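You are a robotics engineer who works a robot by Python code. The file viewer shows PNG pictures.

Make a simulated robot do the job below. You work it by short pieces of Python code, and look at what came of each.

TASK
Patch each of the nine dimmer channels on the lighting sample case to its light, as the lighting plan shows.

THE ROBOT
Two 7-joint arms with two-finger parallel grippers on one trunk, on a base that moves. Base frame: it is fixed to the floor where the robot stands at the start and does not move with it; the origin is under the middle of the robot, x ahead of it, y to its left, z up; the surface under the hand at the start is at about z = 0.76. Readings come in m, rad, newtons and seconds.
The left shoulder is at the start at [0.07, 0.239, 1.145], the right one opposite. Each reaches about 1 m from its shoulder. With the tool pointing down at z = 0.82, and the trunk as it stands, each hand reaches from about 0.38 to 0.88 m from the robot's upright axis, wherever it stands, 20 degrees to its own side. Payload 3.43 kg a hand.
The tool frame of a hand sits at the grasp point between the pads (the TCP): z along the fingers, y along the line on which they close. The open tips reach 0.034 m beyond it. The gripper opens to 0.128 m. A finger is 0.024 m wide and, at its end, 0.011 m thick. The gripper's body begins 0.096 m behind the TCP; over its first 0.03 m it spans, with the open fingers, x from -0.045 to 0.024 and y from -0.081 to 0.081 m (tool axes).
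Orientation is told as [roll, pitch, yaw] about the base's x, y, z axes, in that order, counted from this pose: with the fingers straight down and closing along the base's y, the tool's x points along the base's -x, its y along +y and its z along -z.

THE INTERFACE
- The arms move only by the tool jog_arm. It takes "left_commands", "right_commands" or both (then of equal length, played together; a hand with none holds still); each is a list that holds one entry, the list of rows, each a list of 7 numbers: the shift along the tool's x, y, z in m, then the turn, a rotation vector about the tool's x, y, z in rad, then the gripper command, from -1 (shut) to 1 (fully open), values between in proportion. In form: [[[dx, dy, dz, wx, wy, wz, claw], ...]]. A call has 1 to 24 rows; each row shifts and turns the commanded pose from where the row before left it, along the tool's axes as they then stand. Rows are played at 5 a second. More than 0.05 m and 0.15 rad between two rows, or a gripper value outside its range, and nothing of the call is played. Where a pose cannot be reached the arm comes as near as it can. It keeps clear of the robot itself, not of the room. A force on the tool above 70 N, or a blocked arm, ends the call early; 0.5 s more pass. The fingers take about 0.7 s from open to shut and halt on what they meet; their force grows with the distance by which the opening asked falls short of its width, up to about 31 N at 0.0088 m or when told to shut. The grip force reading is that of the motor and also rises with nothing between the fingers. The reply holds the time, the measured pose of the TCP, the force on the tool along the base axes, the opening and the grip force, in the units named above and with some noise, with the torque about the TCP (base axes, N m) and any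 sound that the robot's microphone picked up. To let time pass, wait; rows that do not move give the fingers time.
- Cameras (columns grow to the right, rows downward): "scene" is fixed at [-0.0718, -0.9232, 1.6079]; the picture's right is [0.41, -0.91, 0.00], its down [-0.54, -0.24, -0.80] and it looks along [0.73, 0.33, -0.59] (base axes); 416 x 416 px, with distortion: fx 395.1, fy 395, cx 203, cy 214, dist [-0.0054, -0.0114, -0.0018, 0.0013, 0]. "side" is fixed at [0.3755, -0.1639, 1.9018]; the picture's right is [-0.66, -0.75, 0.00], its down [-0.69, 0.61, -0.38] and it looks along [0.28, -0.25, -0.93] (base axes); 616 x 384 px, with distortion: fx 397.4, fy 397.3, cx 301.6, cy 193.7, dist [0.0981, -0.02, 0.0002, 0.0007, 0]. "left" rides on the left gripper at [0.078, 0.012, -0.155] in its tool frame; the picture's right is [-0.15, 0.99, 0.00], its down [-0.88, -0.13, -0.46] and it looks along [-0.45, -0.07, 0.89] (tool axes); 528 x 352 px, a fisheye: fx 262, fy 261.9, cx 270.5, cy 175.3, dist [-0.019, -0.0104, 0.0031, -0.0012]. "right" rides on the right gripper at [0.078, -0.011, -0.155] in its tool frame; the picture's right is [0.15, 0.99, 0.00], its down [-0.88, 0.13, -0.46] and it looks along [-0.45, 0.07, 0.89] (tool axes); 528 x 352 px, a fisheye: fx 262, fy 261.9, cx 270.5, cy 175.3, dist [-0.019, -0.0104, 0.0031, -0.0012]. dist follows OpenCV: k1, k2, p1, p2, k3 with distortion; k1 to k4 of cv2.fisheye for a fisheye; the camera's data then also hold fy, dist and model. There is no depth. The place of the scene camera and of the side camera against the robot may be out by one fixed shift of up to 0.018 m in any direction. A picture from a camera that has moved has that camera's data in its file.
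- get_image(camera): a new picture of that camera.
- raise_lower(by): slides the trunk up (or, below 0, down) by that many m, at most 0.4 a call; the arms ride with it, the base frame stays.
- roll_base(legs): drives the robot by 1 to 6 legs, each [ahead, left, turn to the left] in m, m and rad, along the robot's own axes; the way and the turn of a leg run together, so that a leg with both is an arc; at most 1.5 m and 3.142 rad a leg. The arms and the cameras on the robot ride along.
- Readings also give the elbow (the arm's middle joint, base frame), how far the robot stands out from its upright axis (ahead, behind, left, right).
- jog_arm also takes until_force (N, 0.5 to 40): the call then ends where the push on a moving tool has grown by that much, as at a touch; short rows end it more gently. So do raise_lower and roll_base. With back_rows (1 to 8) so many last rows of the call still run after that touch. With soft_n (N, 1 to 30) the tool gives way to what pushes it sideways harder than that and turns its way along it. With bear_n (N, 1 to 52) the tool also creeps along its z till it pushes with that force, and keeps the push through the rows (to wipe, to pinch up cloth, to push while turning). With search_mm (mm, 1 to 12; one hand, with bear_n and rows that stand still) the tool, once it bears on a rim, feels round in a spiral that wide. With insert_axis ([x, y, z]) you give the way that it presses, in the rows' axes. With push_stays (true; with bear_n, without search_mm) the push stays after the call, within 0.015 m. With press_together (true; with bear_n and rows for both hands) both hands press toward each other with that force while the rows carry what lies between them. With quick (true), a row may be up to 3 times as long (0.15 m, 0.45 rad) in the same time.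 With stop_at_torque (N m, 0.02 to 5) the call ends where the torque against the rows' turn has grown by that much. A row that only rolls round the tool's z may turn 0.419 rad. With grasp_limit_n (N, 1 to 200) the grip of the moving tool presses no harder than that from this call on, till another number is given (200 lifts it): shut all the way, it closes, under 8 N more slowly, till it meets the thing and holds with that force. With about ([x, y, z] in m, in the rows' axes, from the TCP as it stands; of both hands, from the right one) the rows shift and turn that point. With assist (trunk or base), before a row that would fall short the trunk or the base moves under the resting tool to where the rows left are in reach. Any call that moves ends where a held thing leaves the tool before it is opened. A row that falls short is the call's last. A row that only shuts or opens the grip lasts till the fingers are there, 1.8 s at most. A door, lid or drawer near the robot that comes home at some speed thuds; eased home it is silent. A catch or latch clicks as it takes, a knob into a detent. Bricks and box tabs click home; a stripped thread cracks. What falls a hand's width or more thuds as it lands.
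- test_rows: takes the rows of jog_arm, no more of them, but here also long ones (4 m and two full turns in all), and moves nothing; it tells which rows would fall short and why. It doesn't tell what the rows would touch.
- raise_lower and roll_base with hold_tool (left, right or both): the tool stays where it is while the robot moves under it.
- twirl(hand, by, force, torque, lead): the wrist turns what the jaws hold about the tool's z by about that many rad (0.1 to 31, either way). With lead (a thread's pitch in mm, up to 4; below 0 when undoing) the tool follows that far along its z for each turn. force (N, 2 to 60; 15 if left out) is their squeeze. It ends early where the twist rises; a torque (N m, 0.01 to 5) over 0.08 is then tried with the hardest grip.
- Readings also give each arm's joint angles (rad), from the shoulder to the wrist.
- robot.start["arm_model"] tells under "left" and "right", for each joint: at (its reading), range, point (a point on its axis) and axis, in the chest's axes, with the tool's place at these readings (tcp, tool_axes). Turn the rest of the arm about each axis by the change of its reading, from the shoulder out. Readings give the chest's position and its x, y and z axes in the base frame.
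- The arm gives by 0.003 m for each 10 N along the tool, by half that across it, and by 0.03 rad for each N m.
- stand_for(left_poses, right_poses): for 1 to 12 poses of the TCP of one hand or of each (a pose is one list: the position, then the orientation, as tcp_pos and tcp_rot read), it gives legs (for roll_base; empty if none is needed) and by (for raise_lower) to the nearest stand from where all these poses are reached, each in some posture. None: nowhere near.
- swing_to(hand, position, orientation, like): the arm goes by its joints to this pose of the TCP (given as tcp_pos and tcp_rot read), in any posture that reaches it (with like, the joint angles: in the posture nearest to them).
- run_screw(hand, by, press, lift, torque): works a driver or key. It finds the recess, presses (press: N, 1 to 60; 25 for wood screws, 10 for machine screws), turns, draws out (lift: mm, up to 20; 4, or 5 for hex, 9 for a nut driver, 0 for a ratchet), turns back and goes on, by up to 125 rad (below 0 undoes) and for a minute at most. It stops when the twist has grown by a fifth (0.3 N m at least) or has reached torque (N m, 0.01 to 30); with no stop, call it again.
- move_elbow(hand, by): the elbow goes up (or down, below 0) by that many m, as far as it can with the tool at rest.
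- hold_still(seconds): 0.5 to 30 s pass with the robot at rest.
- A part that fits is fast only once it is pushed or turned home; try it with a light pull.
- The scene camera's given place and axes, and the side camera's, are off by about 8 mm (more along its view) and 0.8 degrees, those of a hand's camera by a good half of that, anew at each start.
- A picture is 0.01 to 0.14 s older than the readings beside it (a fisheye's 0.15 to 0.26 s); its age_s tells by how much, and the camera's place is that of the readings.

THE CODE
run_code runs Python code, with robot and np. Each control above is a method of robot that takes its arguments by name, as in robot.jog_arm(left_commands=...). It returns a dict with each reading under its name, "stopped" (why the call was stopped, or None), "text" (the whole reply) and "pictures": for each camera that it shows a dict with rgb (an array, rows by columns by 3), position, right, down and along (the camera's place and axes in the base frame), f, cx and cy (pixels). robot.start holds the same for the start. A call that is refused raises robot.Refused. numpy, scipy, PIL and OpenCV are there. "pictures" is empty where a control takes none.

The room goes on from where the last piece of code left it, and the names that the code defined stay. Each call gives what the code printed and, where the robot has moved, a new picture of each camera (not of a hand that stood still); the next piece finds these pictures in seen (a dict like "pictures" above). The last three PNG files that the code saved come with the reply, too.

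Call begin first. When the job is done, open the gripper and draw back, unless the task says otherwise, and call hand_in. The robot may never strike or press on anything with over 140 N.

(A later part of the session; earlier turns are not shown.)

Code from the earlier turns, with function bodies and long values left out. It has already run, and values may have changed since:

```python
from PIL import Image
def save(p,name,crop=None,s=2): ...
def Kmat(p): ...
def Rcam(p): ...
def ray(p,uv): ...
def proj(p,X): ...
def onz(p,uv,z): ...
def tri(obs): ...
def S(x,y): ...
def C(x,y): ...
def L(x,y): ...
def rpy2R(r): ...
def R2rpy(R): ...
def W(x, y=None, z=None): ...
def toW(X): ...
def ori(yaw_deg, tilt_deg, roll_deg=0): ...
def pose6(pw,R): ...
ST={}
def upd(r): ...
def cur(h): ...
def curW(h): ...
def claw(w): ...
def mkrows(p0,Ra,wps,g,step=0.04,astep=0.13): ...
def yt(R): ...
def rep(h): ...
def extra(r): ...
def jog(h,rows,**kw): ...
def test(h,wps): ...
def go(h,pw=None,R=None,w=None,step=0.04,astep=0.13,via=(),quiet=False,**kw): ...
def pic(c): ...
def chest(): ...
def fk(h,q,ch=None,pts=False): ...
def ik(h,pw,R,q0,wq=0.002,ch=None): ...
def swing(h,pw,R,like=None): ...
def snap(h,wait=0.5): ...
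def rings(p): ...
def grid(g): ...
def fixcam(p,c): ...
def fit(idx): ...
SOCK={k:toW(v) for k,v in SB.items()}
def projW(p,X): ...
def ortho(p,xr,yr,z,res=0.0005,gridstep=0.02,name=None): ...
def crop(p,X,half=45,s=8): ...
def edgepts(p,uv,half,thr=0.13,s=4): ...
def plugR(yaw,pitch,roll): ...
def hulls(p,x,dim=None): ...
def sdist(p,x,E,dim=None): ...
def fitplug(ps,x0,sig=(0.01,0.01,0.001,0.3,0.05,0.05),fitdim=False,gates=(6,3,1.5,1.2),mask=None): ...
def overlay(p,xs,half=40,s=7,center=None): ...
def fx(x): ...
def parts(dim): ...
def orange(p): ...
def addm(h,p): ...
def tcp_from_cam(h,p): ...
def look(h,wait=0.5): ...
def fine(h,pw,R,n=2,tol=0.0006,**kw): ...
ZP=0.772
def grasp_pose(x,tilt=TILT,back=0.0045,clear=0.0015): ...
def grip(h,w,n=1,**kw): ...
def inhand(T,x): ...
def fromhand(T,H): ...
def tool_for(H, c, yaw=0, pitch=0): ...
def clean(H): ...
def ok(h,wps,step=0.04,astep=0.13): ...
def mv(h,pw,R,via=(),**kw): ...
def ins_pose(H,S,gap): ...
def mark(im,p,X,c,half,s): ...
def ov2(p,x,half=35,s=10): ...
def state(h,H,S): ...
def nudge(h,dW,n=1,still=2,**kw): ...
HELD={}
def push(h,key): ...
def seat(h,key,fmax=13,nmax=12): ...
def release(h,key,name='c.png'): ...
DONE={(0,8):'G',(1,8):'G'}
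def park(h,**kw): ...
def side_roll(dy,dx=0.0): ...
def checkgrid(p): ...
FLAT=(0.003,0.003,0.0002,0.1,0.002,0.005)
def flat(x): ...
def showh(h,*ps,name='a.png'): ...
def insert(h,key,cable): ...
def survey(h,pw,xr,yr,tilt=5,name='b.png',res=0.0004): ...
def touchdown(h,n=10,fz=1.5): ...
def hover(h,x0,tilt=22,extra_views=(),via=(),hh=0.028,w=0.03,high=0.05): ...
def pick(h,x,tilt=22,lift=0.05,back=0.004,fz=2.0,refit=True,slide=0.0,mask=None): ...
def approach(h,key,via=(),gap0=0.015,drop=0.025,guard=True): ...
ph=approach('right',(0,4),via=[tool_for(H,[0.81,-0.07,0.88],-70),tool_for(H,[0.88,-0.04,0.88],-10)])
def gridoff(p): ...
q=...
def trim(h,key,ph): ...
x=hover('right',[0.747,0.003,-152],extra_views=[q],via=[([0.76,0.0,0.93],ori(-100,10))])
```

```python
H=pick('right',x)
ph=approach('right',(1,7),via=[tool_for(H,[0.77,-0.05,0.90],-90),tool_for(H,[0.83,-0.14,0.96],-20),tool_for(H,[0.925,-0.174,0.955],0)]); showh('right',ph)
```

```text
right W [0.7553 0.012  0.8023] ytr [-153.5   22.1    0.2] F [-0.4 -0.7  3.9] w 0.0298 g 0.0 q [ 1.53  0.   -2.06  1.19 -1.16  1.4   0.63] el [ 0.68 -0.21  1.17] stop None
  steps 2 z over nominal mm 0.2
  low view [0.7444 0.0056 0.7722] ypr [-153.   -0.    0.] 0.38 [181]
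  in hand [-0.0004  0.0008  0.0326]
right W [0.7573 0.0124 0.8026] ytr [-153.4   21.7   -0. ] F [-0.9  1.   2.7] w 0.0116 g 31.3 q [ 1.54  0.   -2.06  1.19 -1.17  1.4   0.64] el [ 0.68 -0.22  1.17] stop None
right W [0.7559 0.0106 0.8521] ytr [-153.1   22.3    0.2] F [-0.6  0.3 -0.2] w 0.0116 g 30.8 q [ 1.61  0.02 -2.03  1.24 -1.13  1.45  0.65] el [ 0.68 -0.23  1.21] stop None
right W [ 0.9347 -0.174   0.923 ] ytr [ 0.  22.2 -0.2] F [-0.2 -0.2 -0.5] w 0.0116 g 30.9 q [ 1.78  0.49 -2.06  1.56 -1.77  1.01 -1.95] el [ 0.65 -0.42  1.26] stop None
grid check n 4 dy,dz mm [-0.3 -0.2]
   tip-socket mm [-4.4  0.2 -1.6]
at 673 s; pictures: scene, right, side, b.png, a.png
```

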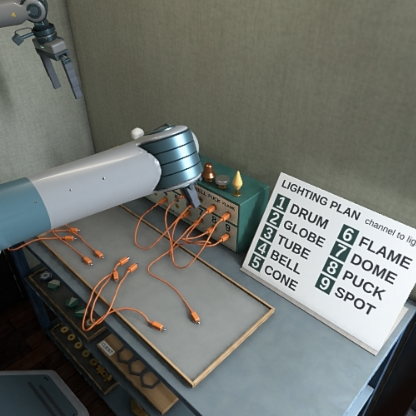

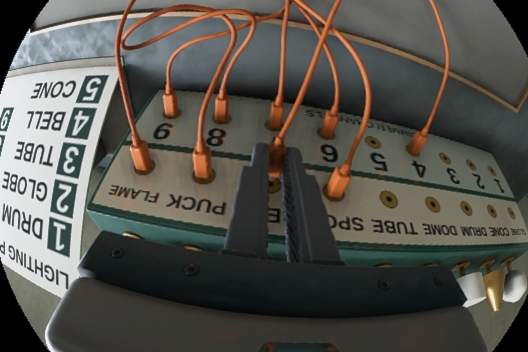

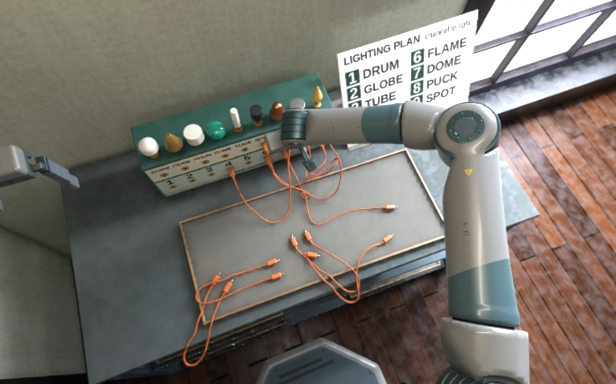

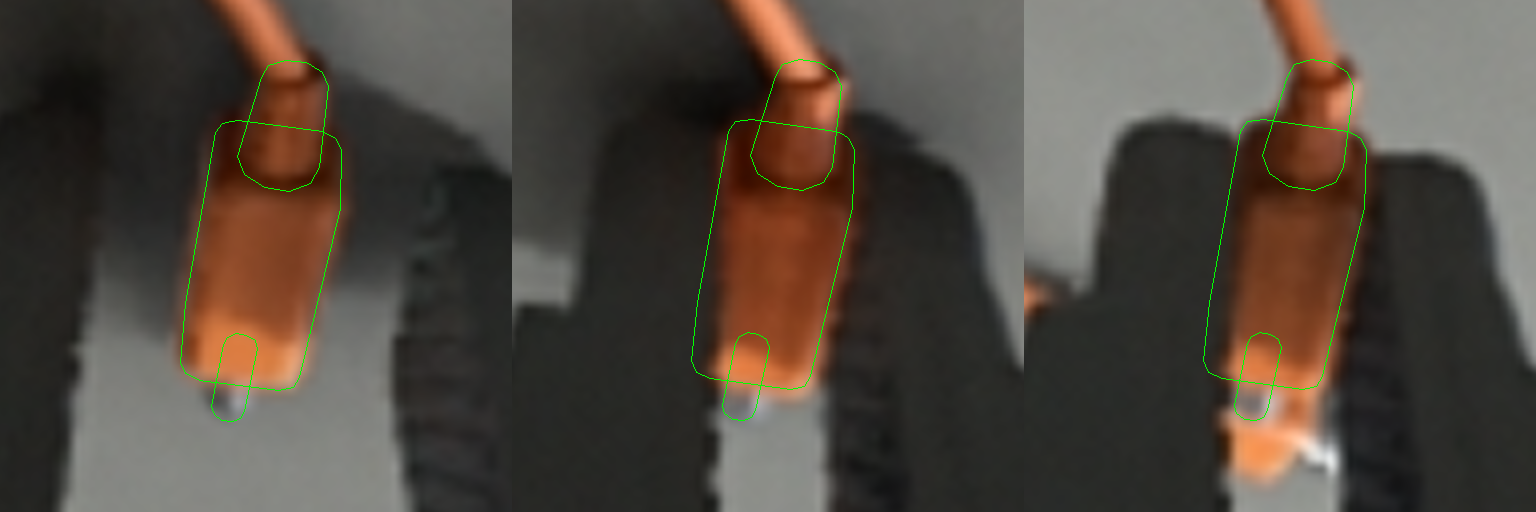

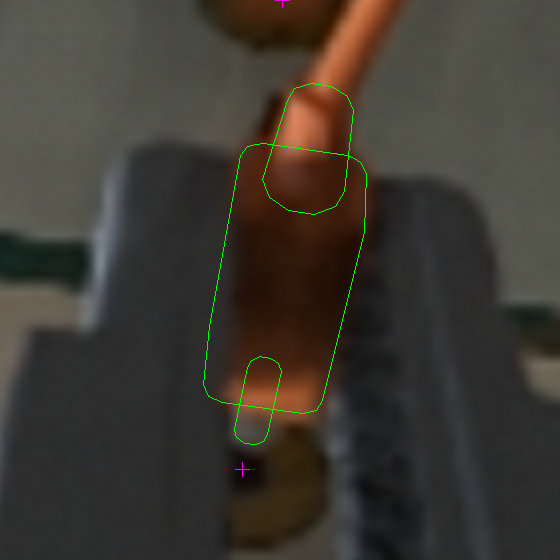

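```python
trim('right',(1,7),ph)
if insert('right',(1,7),'A'):
    q=survey('right',[0.70,-0.18,0.99],(0.48,1.0),(-0.46,0.10))
```

```text
trim mm [ 0.  -0.3  1. ]
  >> stopped in row 6 (right hand): the force on the tool changed by as much as was asked; the commanded pose now lies on the row's line, as far along as the tool got
   tip-socket mm [ 0.4  0.1 -1.3] F [-0.1 -1.3 -3.3] Tq [-0.04  0.06 -0.1 ] w 0.0116
ON THE RIM?
at 676 s; pictures: scene, right, side, a.png
```

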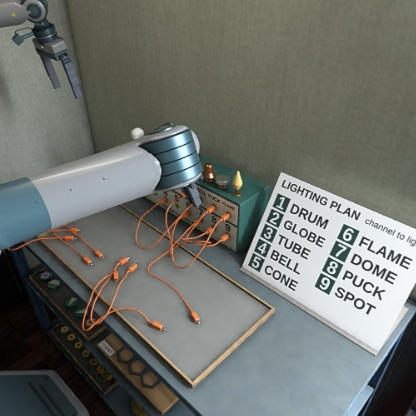

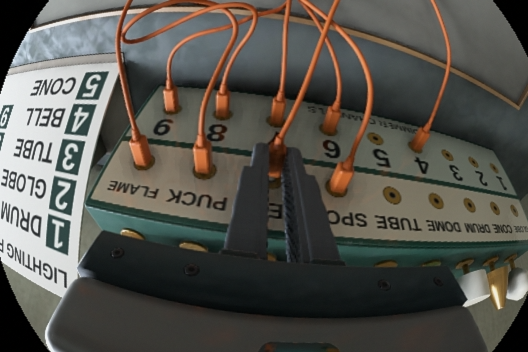

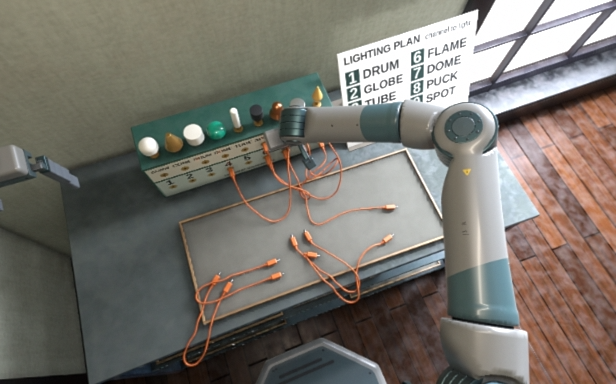

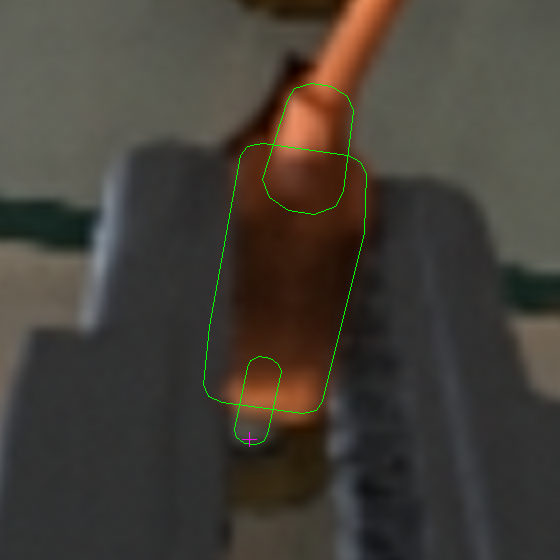

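```python
def insert(h,key,cable,tries=3):
    for t in range(tries):
        p,xh,d=push(h,key); upd(robot.hold_still(seconds=0.5)); F=toW(ST[h+'_contact_force'])
        if d[0]>=0.0008: break
        print('   at the mouth; F',F)
        if np.linalg.norm(F[1:])<1.5: showh(h,p); print('ON THE RIM?'); return False
        nudge(h,np.array([-0.005,0,0])+F*[0,1,1]/np.linalg.norm(F[1:])*0.001,n=2)
    else: showh(h,p); print('NOT IN'); return False
    nudge(h,np.clip(F*[0,0.00015,0.00015],-0.0007,0.0007),still=0)
    sn,p,xh,d=seat(h,key)
    if not sn: showh(h,p); print('NO SNAP'); return False
    release(h,key); DONE[key]=cable; return True
nudge('right',[-0.004,-0.0004,-0.0009],n=2)
if insert('right',(1,7),'A'):
    q=survey('right',[0.70,-0.18,0.99],(0.48,1.0),(-0.46,0.10))
```

```text
>> stopped in row 6 (right hand): the force on the tool changed by as much as was asked; the commanded pose now lies on the row's line, as far along as the tool got
   tip-socket mm [ 3.9 -0.2 -0.2] F [ 0.   0.  -0.4] Tq [-0.04  0.08 -0.02] w 0.0116
   tip-socket mm [ 3.3 -2.  -0.5] F [-2.9 -0.7 -0.1] Tq [-0.02  0.07 -0.06] w 0.0116
   tip-socket mm [ 3.8 -0.9 -1. ] F [-5.8 -0.3 -0.9] Tq [-0.01  0.21  0.  ] w 0.0116
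   tip-socket mm [ 5.4 -2.4 -1.1] F [-7.7 -0.  -1.2] Tq [-0.    0.26  0.  ] w 0.0116
   tip-socket mm [ 5.9 -2.5 -1.1] F [-10.4  -0.7   0.7] Tq [ 0.    0.22 -0.01] w 0.0116
   tip-socket mm [ 8.7 -0.4  0.1] F [-8.8 -0.8  1.1] Tq [-0.02  0.2  -0.03] w 0.0116
  >> heard: snap
   tip-socket mm [ 9.  -1.3 -0.4] F [-7.6 -0.8 -0.3] Tq [-0.01  0.24 -0.02] w 0.0116
   tip-socket mm [10.9 -1.7 -1.3] F [-9.3 -0.   0.6] Tq [ 0.01  0.23 -0.03] w 0.0116
   tip-socket mm [10.4 -1.7 -1.3] F [-12.5  -0.6   0.9] Tq [-0.04  0.35  0.01] w 0.0116
   tip-socket mm [10.4 -2.5 -1. ] F [-14.6  -0.5   2.6] Tq [-0.03  0.38 -0.05] w 0.0116
  seated plug [ 1.6 -2.1  0. ] [ -1.4   0.7 -17.1] 0.42
right W [ 0.7002 -0.1791  0.9909] ytr [-0.2  5.1 -0.1] F [ 0.2 -0.  -0.8] w 0.1275 g 0.0 q [ 1.96  0.67 -2.01  2.16 -1.51  1.24 -1.7 ] el [ 0.59 -0.49  1.33] stop None
at 698 s; pictures: scene, right, side, c.png, b.png
```

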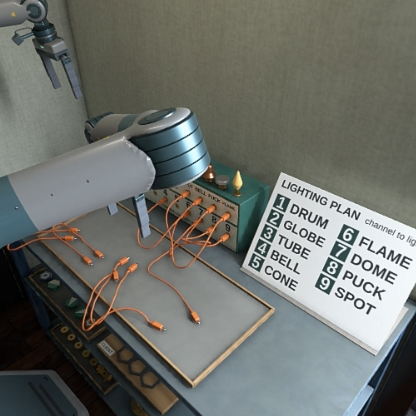

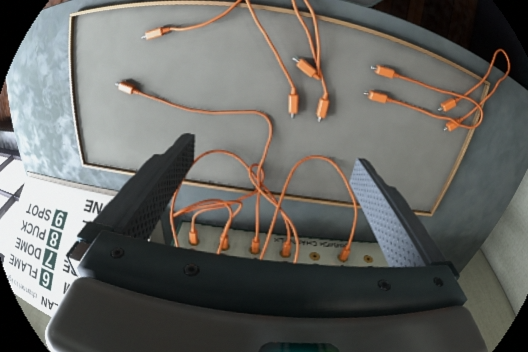

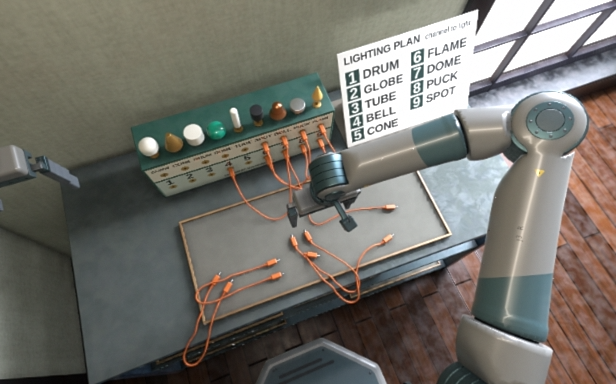

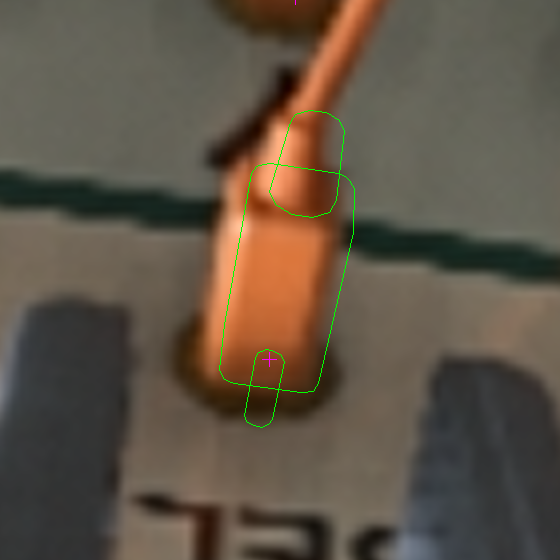

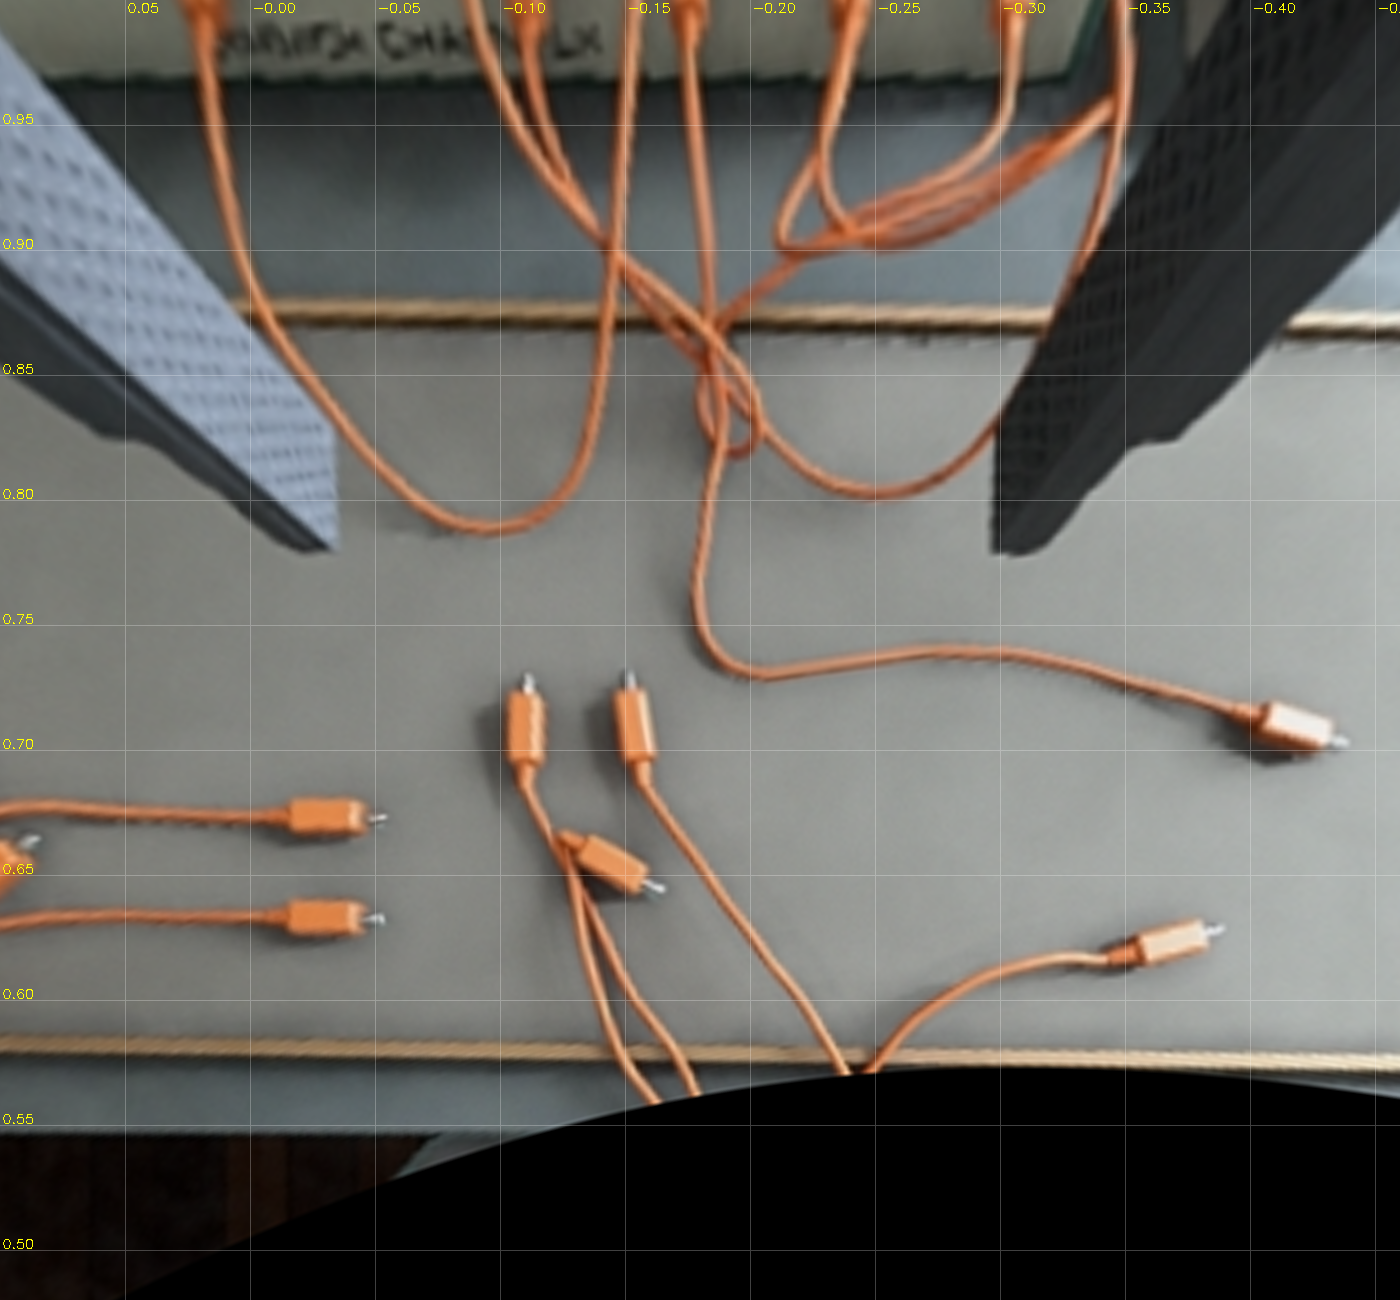

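```python
def place(h,xy,yaw,via=(),w=0.026,up=0.06):
    H=HELD[h]; pw,R=tool_for(H,[xy[0],xy[1],ZP+0.005],yaw)
    mv(h,pw,R,via=list(via)+[(pw+[0,0,0.02],R)],step=0.02,astep=0.1,quiet=True,until_force=4.5)
    touchdown(h,8); grip(h,w); go(h,curW(h)+[0,0,up],step=0.015,quiet=True); HELD.pop(h,None)
x=hover('right',[0.711,-0.153,10],extra_views=[q],w=0.028)
```

```text
right W [ 0.6948 -0.1557  0.8311] ytr [10.  22.1  0.1] F [ 0.4 -0.2  0. ] w 0.0286 g 0.1 q [ 1.63  0.61 -2.16  2.28 -2.34  1.16 -1.39] el [ 0.63 -0.47  1.21] stop None
rear view [ 0.7112 -0.1527  0.7721] ypr [ 8.8  0.  -0.1] 0.64 [171]
all views [ 0.7077 -0.1536  0.7759] ypr [ 8.8  3.3 -6.5] 0.37 [180, 90]
at 700 s; pictures: scene, right, side, a.png
```

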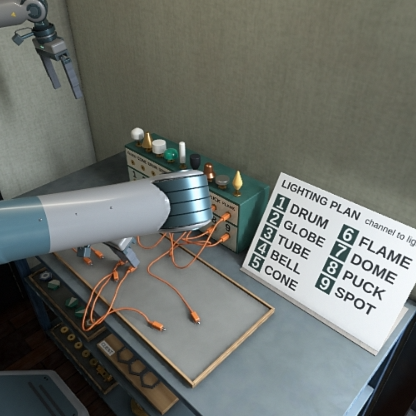

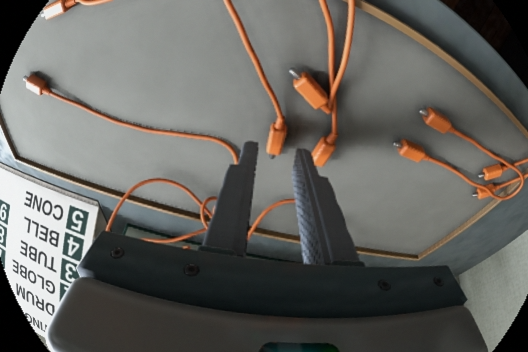

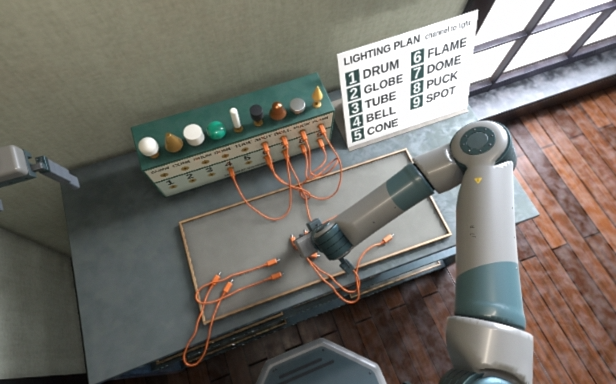

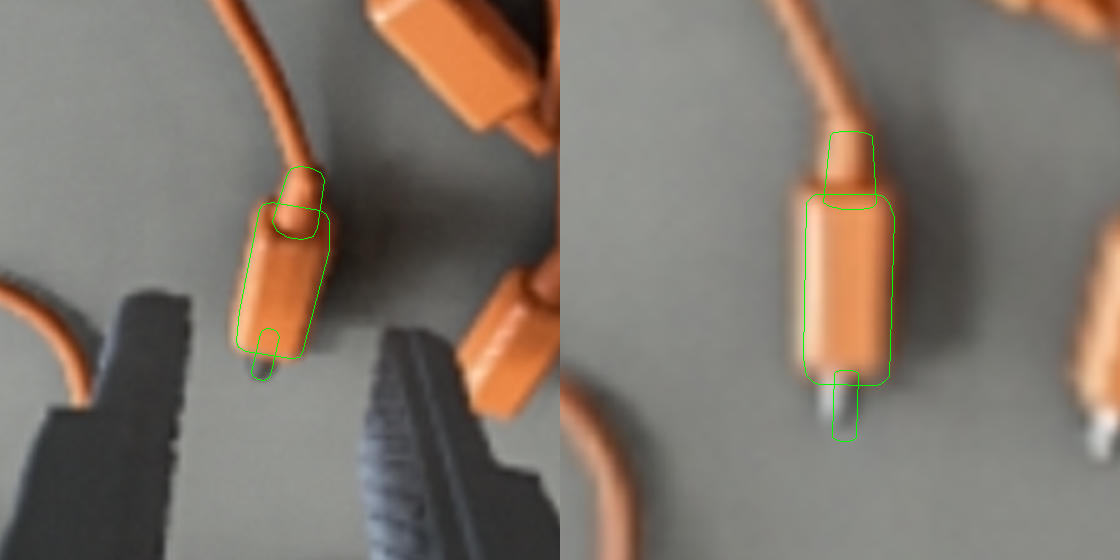

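```python
H=pick('right',x,lift=0.025)
place('right',(0.693,-0.295),-25)
mv('right',[0.66,-0.20,0.90],ori(-30,0),w=0.11); q=look('right')
ortho(q,(0.48,0.78),(-0.42,-0.04),ZP,0.0003,0.02,'a.png');
```

```text
right W [ 0.6952 -0.1552  0.8025] ytr [ 8.9 21.8  0. ] F [-1.1  0.6  1.6] w 0.0283 g 0.1 q [ 1.57  0.6  -2.17  2.24 -2.39  1.16 -1.36] el [ 0.63 -0.46  1.19] stop None
  steps 6 z over nominal mm 0.5
  low view [ 0.7089 -0.153   0.7725] ypr [ 9.1  0.  -0. ] 0.34 [181]
  in hand [-0.0017  0.0001  0.033 ]
right W [ 0.6954 -0.1555  0.8025] ytr [ 8.8 21.8  0. ] F [0.1 0.5 2.4] w 0.0118 g 30.6 q [ 1.57  0.6  -2.17  2.24 -2.39  1.16 -1.36] el [ 0.63 -0.46  1.19] stop None
right W [ 0.6957 -0.1542  0.8275] ytr [ 8.8 22.5 -0.1] F [ 0.2 -0.9 -0.2] w 0.0118 g 31.3 q [ 1.61  0.61 -2.15  2.28 -2.36  1.18 -1.36] el [ 0.63 -0.47  1.2 ] stop None
right W [ 0.6792 -0.2899  0.802 ] ytr [-25.3  21.8  -0.1] F [-1.7 -1.5  5.8] w 0.0117 g 30.5 q [ 1.57  0.85 -2.17  2.29 -2.35  1.32 -1.02] el [ 0.57 -0.55  1.18] stop None
right W [ 0.6616 -0.1988  0.8986] ytr [-30.    0.3   0.1] F [ 0.2 -0.2 -0.7] w 0.1102 g 0.1 q [ 1.73  0.74 -1.97  2.21 -1.66  1.27 -1.14] el [ 0.59 -0.52  1.24] stop None
at 724 s; pictures: scene, right, side, b.png, a.png
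```

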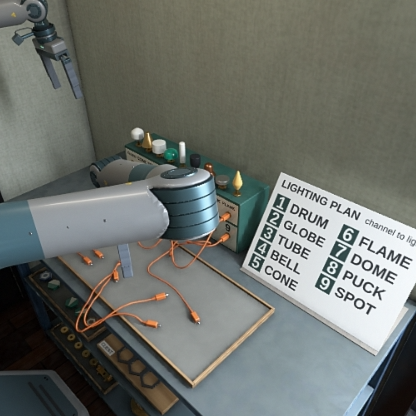

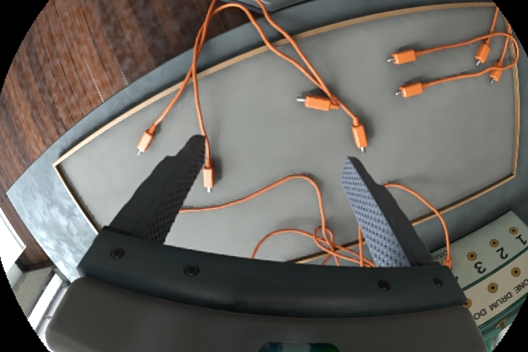

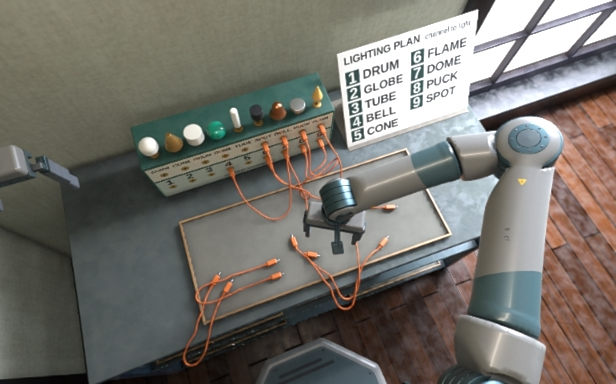

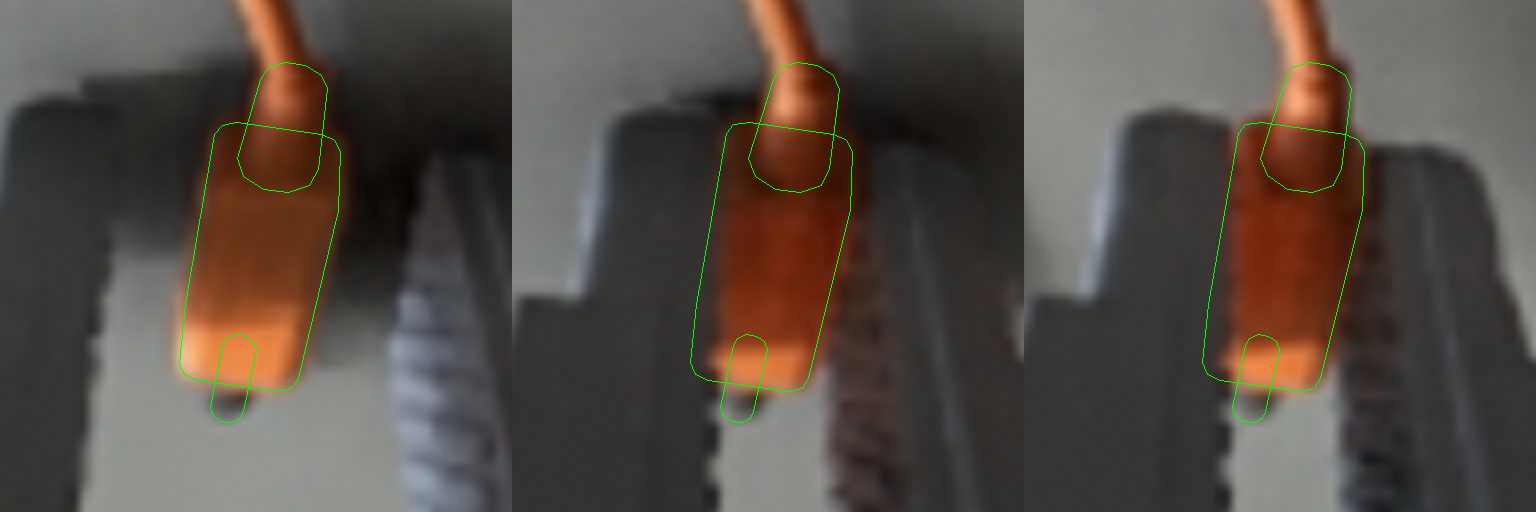

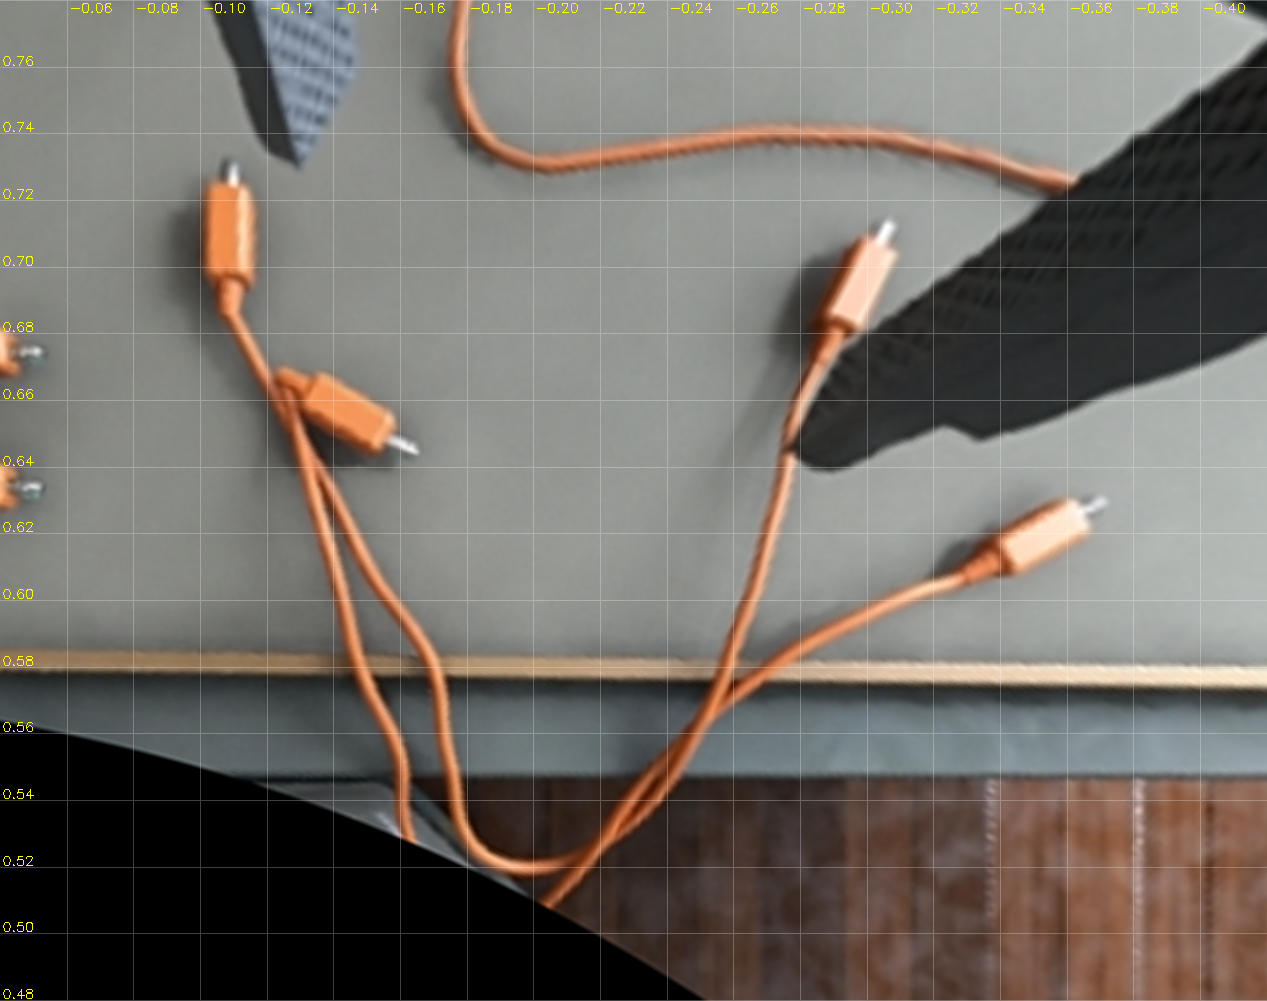

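```python
x,e,n=fitplug([q],[0.656,-0.145,ZP,np.radians(-118),0,0],sig=FLAT,gates=(3,1.5,1.2)); print(fx(x),e,n)
f=np.array([np.cos(x[3]),np.sin(x[3]),0]); R=ori(np.degrees(x[3]),0); c=np.array([x[0],x[1],0.803])
mv('right',c+f*0.028+[0,0,0.02],R,via=[(c+f*0.028+[0,0,0.07],R)],w=0.022); p=fine('right',c+f*0.028+[0,0,0.02],R,n=1)
go('right',c+f*0.028,R,step=0.004,until_force=3); touchdown('right',5); nudge('right',[0,0,0.0015])
nudge('right',-f*0.018,n=6,until_force=3); p=look('right')
grip('right',0); rep('right'); pg=look('right')
Image.fromarray(np.hstack([overlay(p,x,45,6),overlay(pg,x,45,6)])).save('b.png')
assert ST['right_gripper_width']>0.009
mv('right',[0.765,-0.165,0.85],ori(0,0),via=[(curW('right')+[0,0,0.04],R),([0.68,-0.17,0.85],ori(-40,0))],step=0.02,until_force=4)
p=look('right'); ortho(p,(0.48,0.80),(-0.42,-0.04),ZP,0.0003,0.02,'a.png');
```

```text
[ 0.6554 -0.1442  0.772 ] ypr [-121.1    0.    -0. ] 0.4274628254081286 [126]
right W [ 0.6387 -0.169   0.8225] ytr [-121.1    0.4   -0.2] F [-0.2  0.8  0. ] w 0.0223 g 0.0 q [ 1.53  0.66 -1.96  2.2  -1.84  1.26  0.57] el [ 0.61 -0.49  1.18] stop None
right W [ 0.6404 -0.1668  0.8025] ytr [-121.1    0.3    0.1] F [-0.4 -0.9 -0.4] w 0.0223 g 0.0 q [ 1.49  0.65 -1.96  2.18 -1.89  1.25  0.58] el [ 0.62 -0.48  1.16] stop None
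right W [ 0.64   -0.1661  0.7999] ytr [-121.1    0.2    0.1] F [-0.8 -0.1  4.5] w 0.022 g 0.1 q [ 1.48  0.65 -1.96  2.17 -1.9   1.25  0.58] el [ 0.62 -0.48  1.16] stop None
  >> stopped in row 2 (right hand): the force on the tool changed by as much as was asked; the commanded pose now lies on the row's line, as far along as the tool got
right W [ 0.6397 -0.166   0.8   ] ytr [-121.1    0.2    0.1] F [0.3 0.9 1. ] w 0.0038 g 31.3 q [ 1.48  0.65 -1.96  2.17 -1.9   1.25  0.58] el [ 0.61 -0.49  1.15] stop None
Traceback (most recent call last):
  File "code73", line 9, in <module>
    assert ST['right_gripper_width']>0.009
           ^^^^^^^^^^^^^^^^^^^^^^^^^^^^^^^
AssertionError
at 737 s; pictures: scene, right, side, b.png
```

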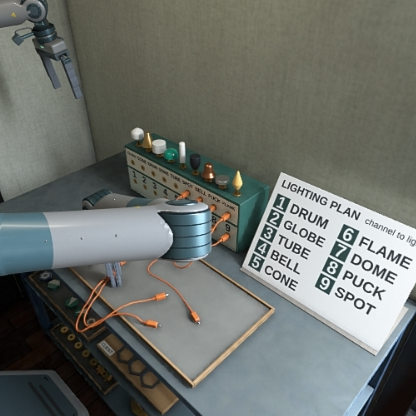

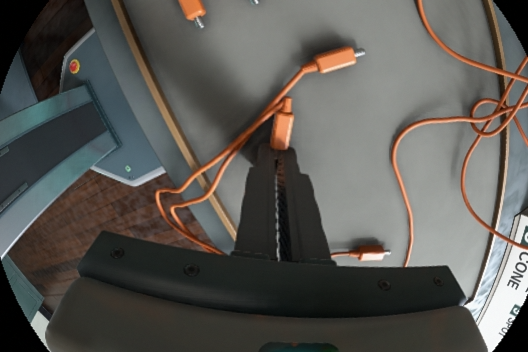

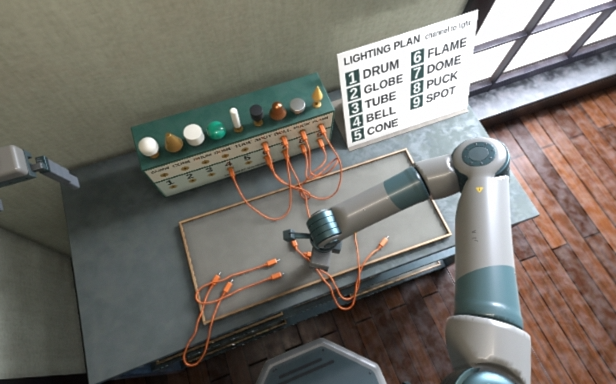

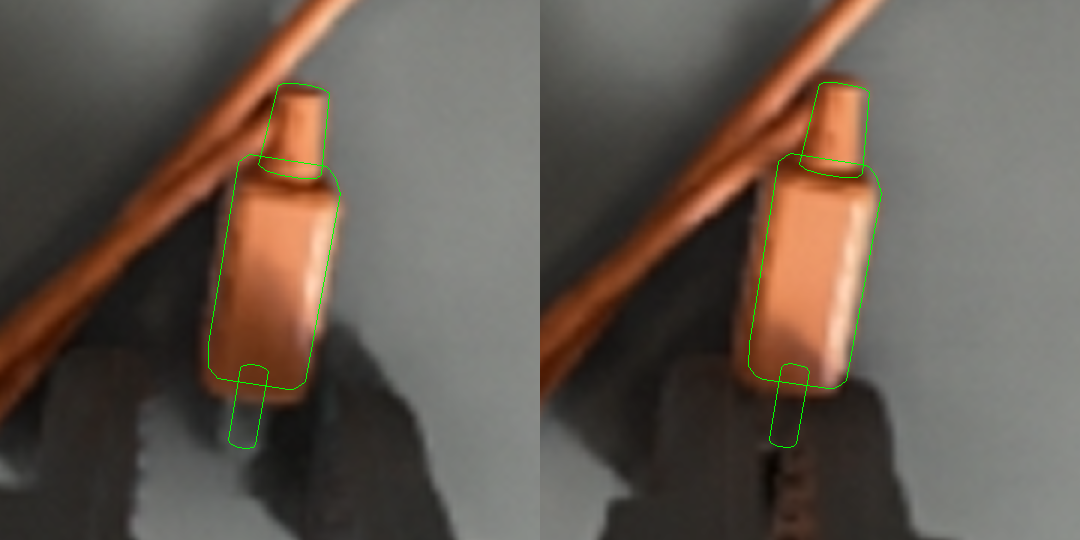

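```python
grip('right',0.022); nudge('right',[0,0,0.0025])
nudge('right',-f*0.013,n=5); p=look('right'); rep('right')
grip('right',0); rep('right'); pg=look('right')
assert ST['right_gripper_width']>0.009
mv('right',curW('right')+[0,0,0.035],R,step=0.01,until_force=4); p1=look('right')
mv('right',[0.68,-0.175,0.845],ori(-45,0),step=0.02,until_force=4); p2=look('right')
save(p1,'a.png',(100,0,420,260),4); save(p2,'b.png',(100,0,420,260),4)
```

```text
right W [ 0.6474 -0.1542  0.8023] ytr [-121.1    0.4    0. ] F [-0.4  0.5 -0.8] w 0.0221 g 0.0 q [ 1.48  0.62 -1.95  2.15 -1.88  1.26  0.58] el [ 0.62 -0.47  1.16] stop None
right W [ 0.6466 -0.155   0.8036] ytr [-121.1    0.4   -0.1] F [ 0.8 -0.   1. ] w 0.0118 g 30.9 q [ 1.48  0.62 -1.95  2.14 -1.88  1.26  0.57] el [ 0.62 -0.47  1.16] stop None
right W [ 0.6467 -0.1559  0.839 ] ytr [-121.1    0.1    0.1] F [1.2 0.1 0.1] w 0.0118 g 31.9 q [ 1.54  0.64 -1.91  2.18 -1.81  1.29  0.57] el [ 0.62 -0.48  1.17] stop None
right W [ 0.6783 -0.1749  0.8421] ytr [-45.3  -0.2  -0.1] F [-0.6  0.5  0.3] w 0.0118 g 30.7 q [ 1.62  0.65 -2.01  2.1  -1.74  1.2  -0.86] el [ 0.62 -0.48  1.21] stop None
at 747 s; pictures: scene, right, side, a.png, b.png
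```

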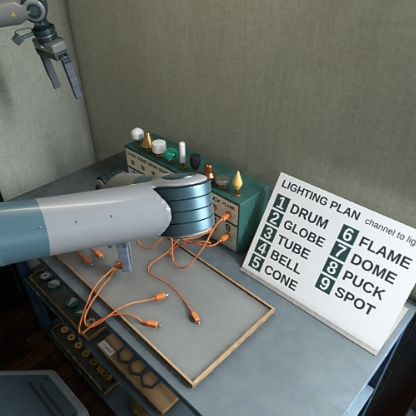

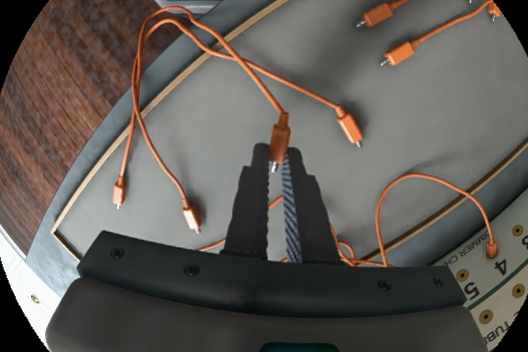

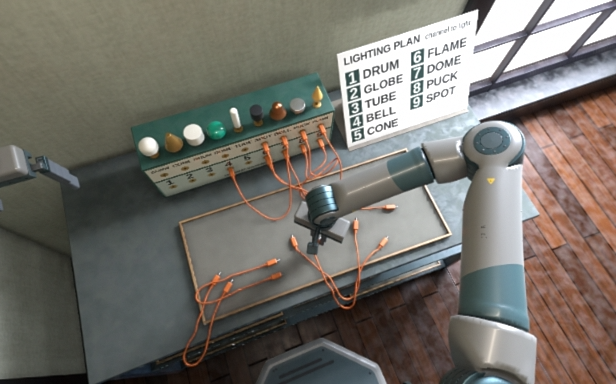

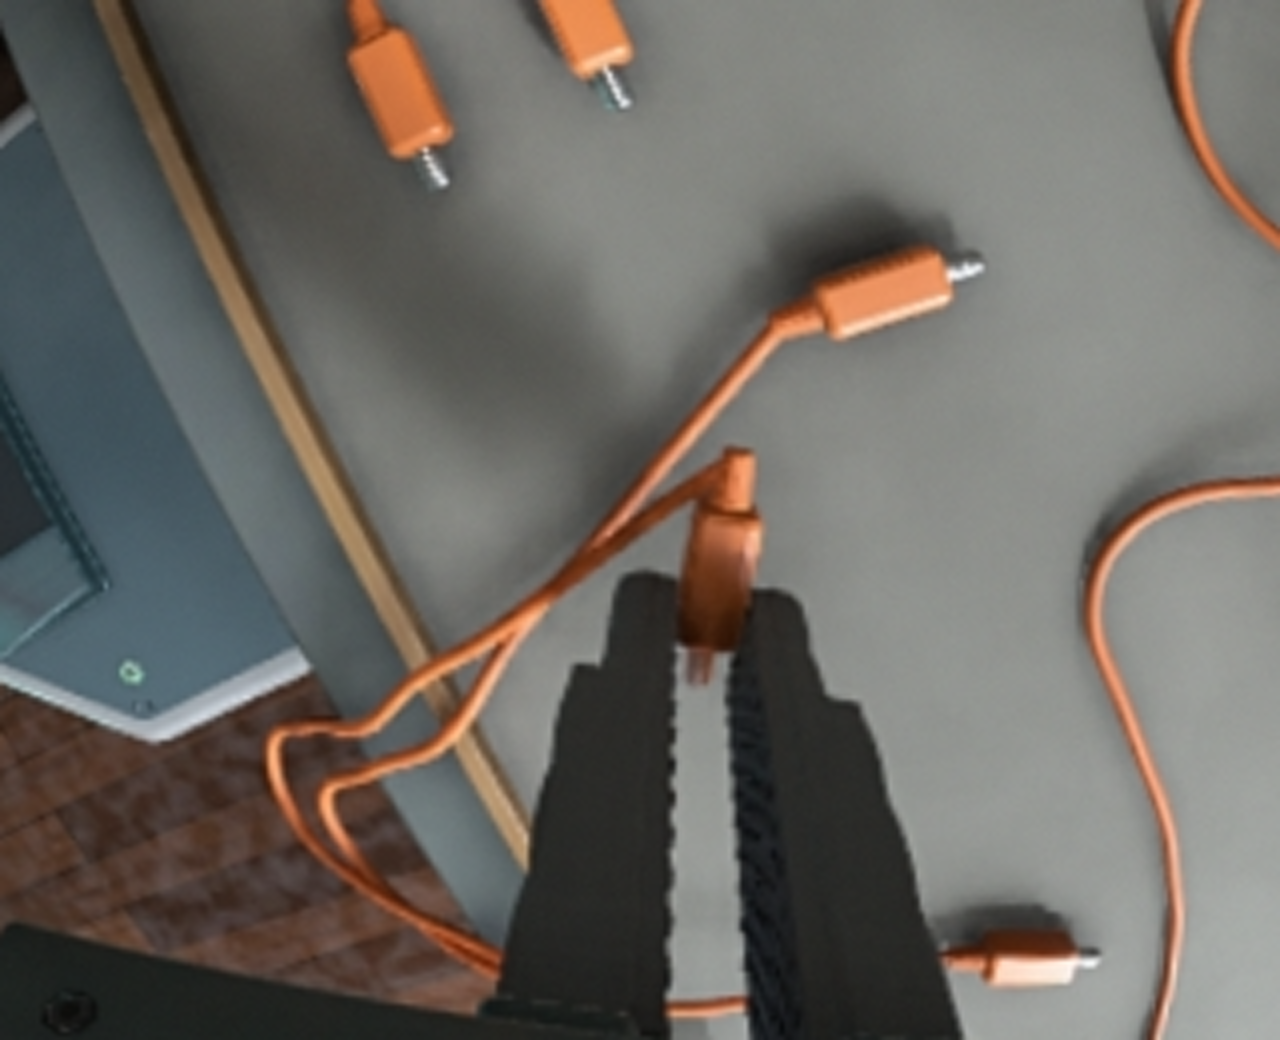

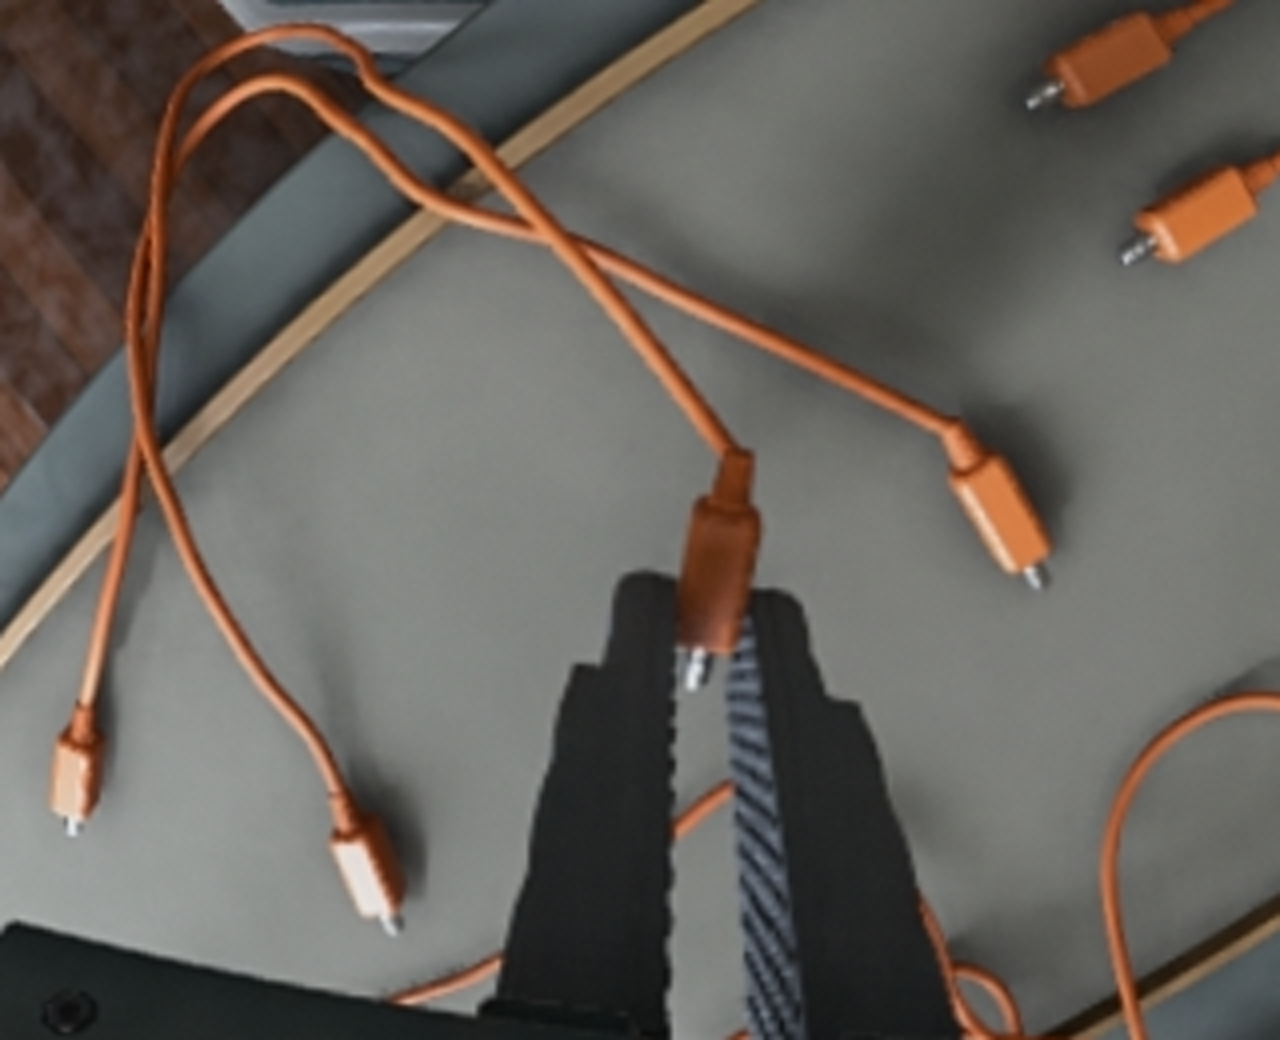

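```python
mv('right',[0.785,-0.175,0.885],ori(0,0),step=0.02,until_force=4)
mv('left',[0.66,0.12,1.0],ori(0,-15,-35),via=[([0.76,0.28,1.12],ori(0,0,-10))]); q=look('left')
save(q,'a.png',(60,0,400,260),4)
```

```text
right W [ 0.785  -0.1754  0.8849] ytr [-0.2  0.3  0.4] F [ 0.3 -0.1 -0.7] w 0.0118 g 30.9 q [ 1.7   0.59 -1.97  1.79 -1.54  1.22 -1.95] el [ 0.63 -0.46  1.23] stop None
left W [0.6591 0.1176 1.0028] ytr [ -0.2 -18.1 -35. ] F [-0.6 -0.8  0.6] w 0.1279 g 0.1 q [ 1.71  0.86 -1.81  2.02 -0.97  1.03 -2.31] el [0.54 0.53 1.24] stop None
at 756 s; pictures: scene, right, left, side, a.png
```

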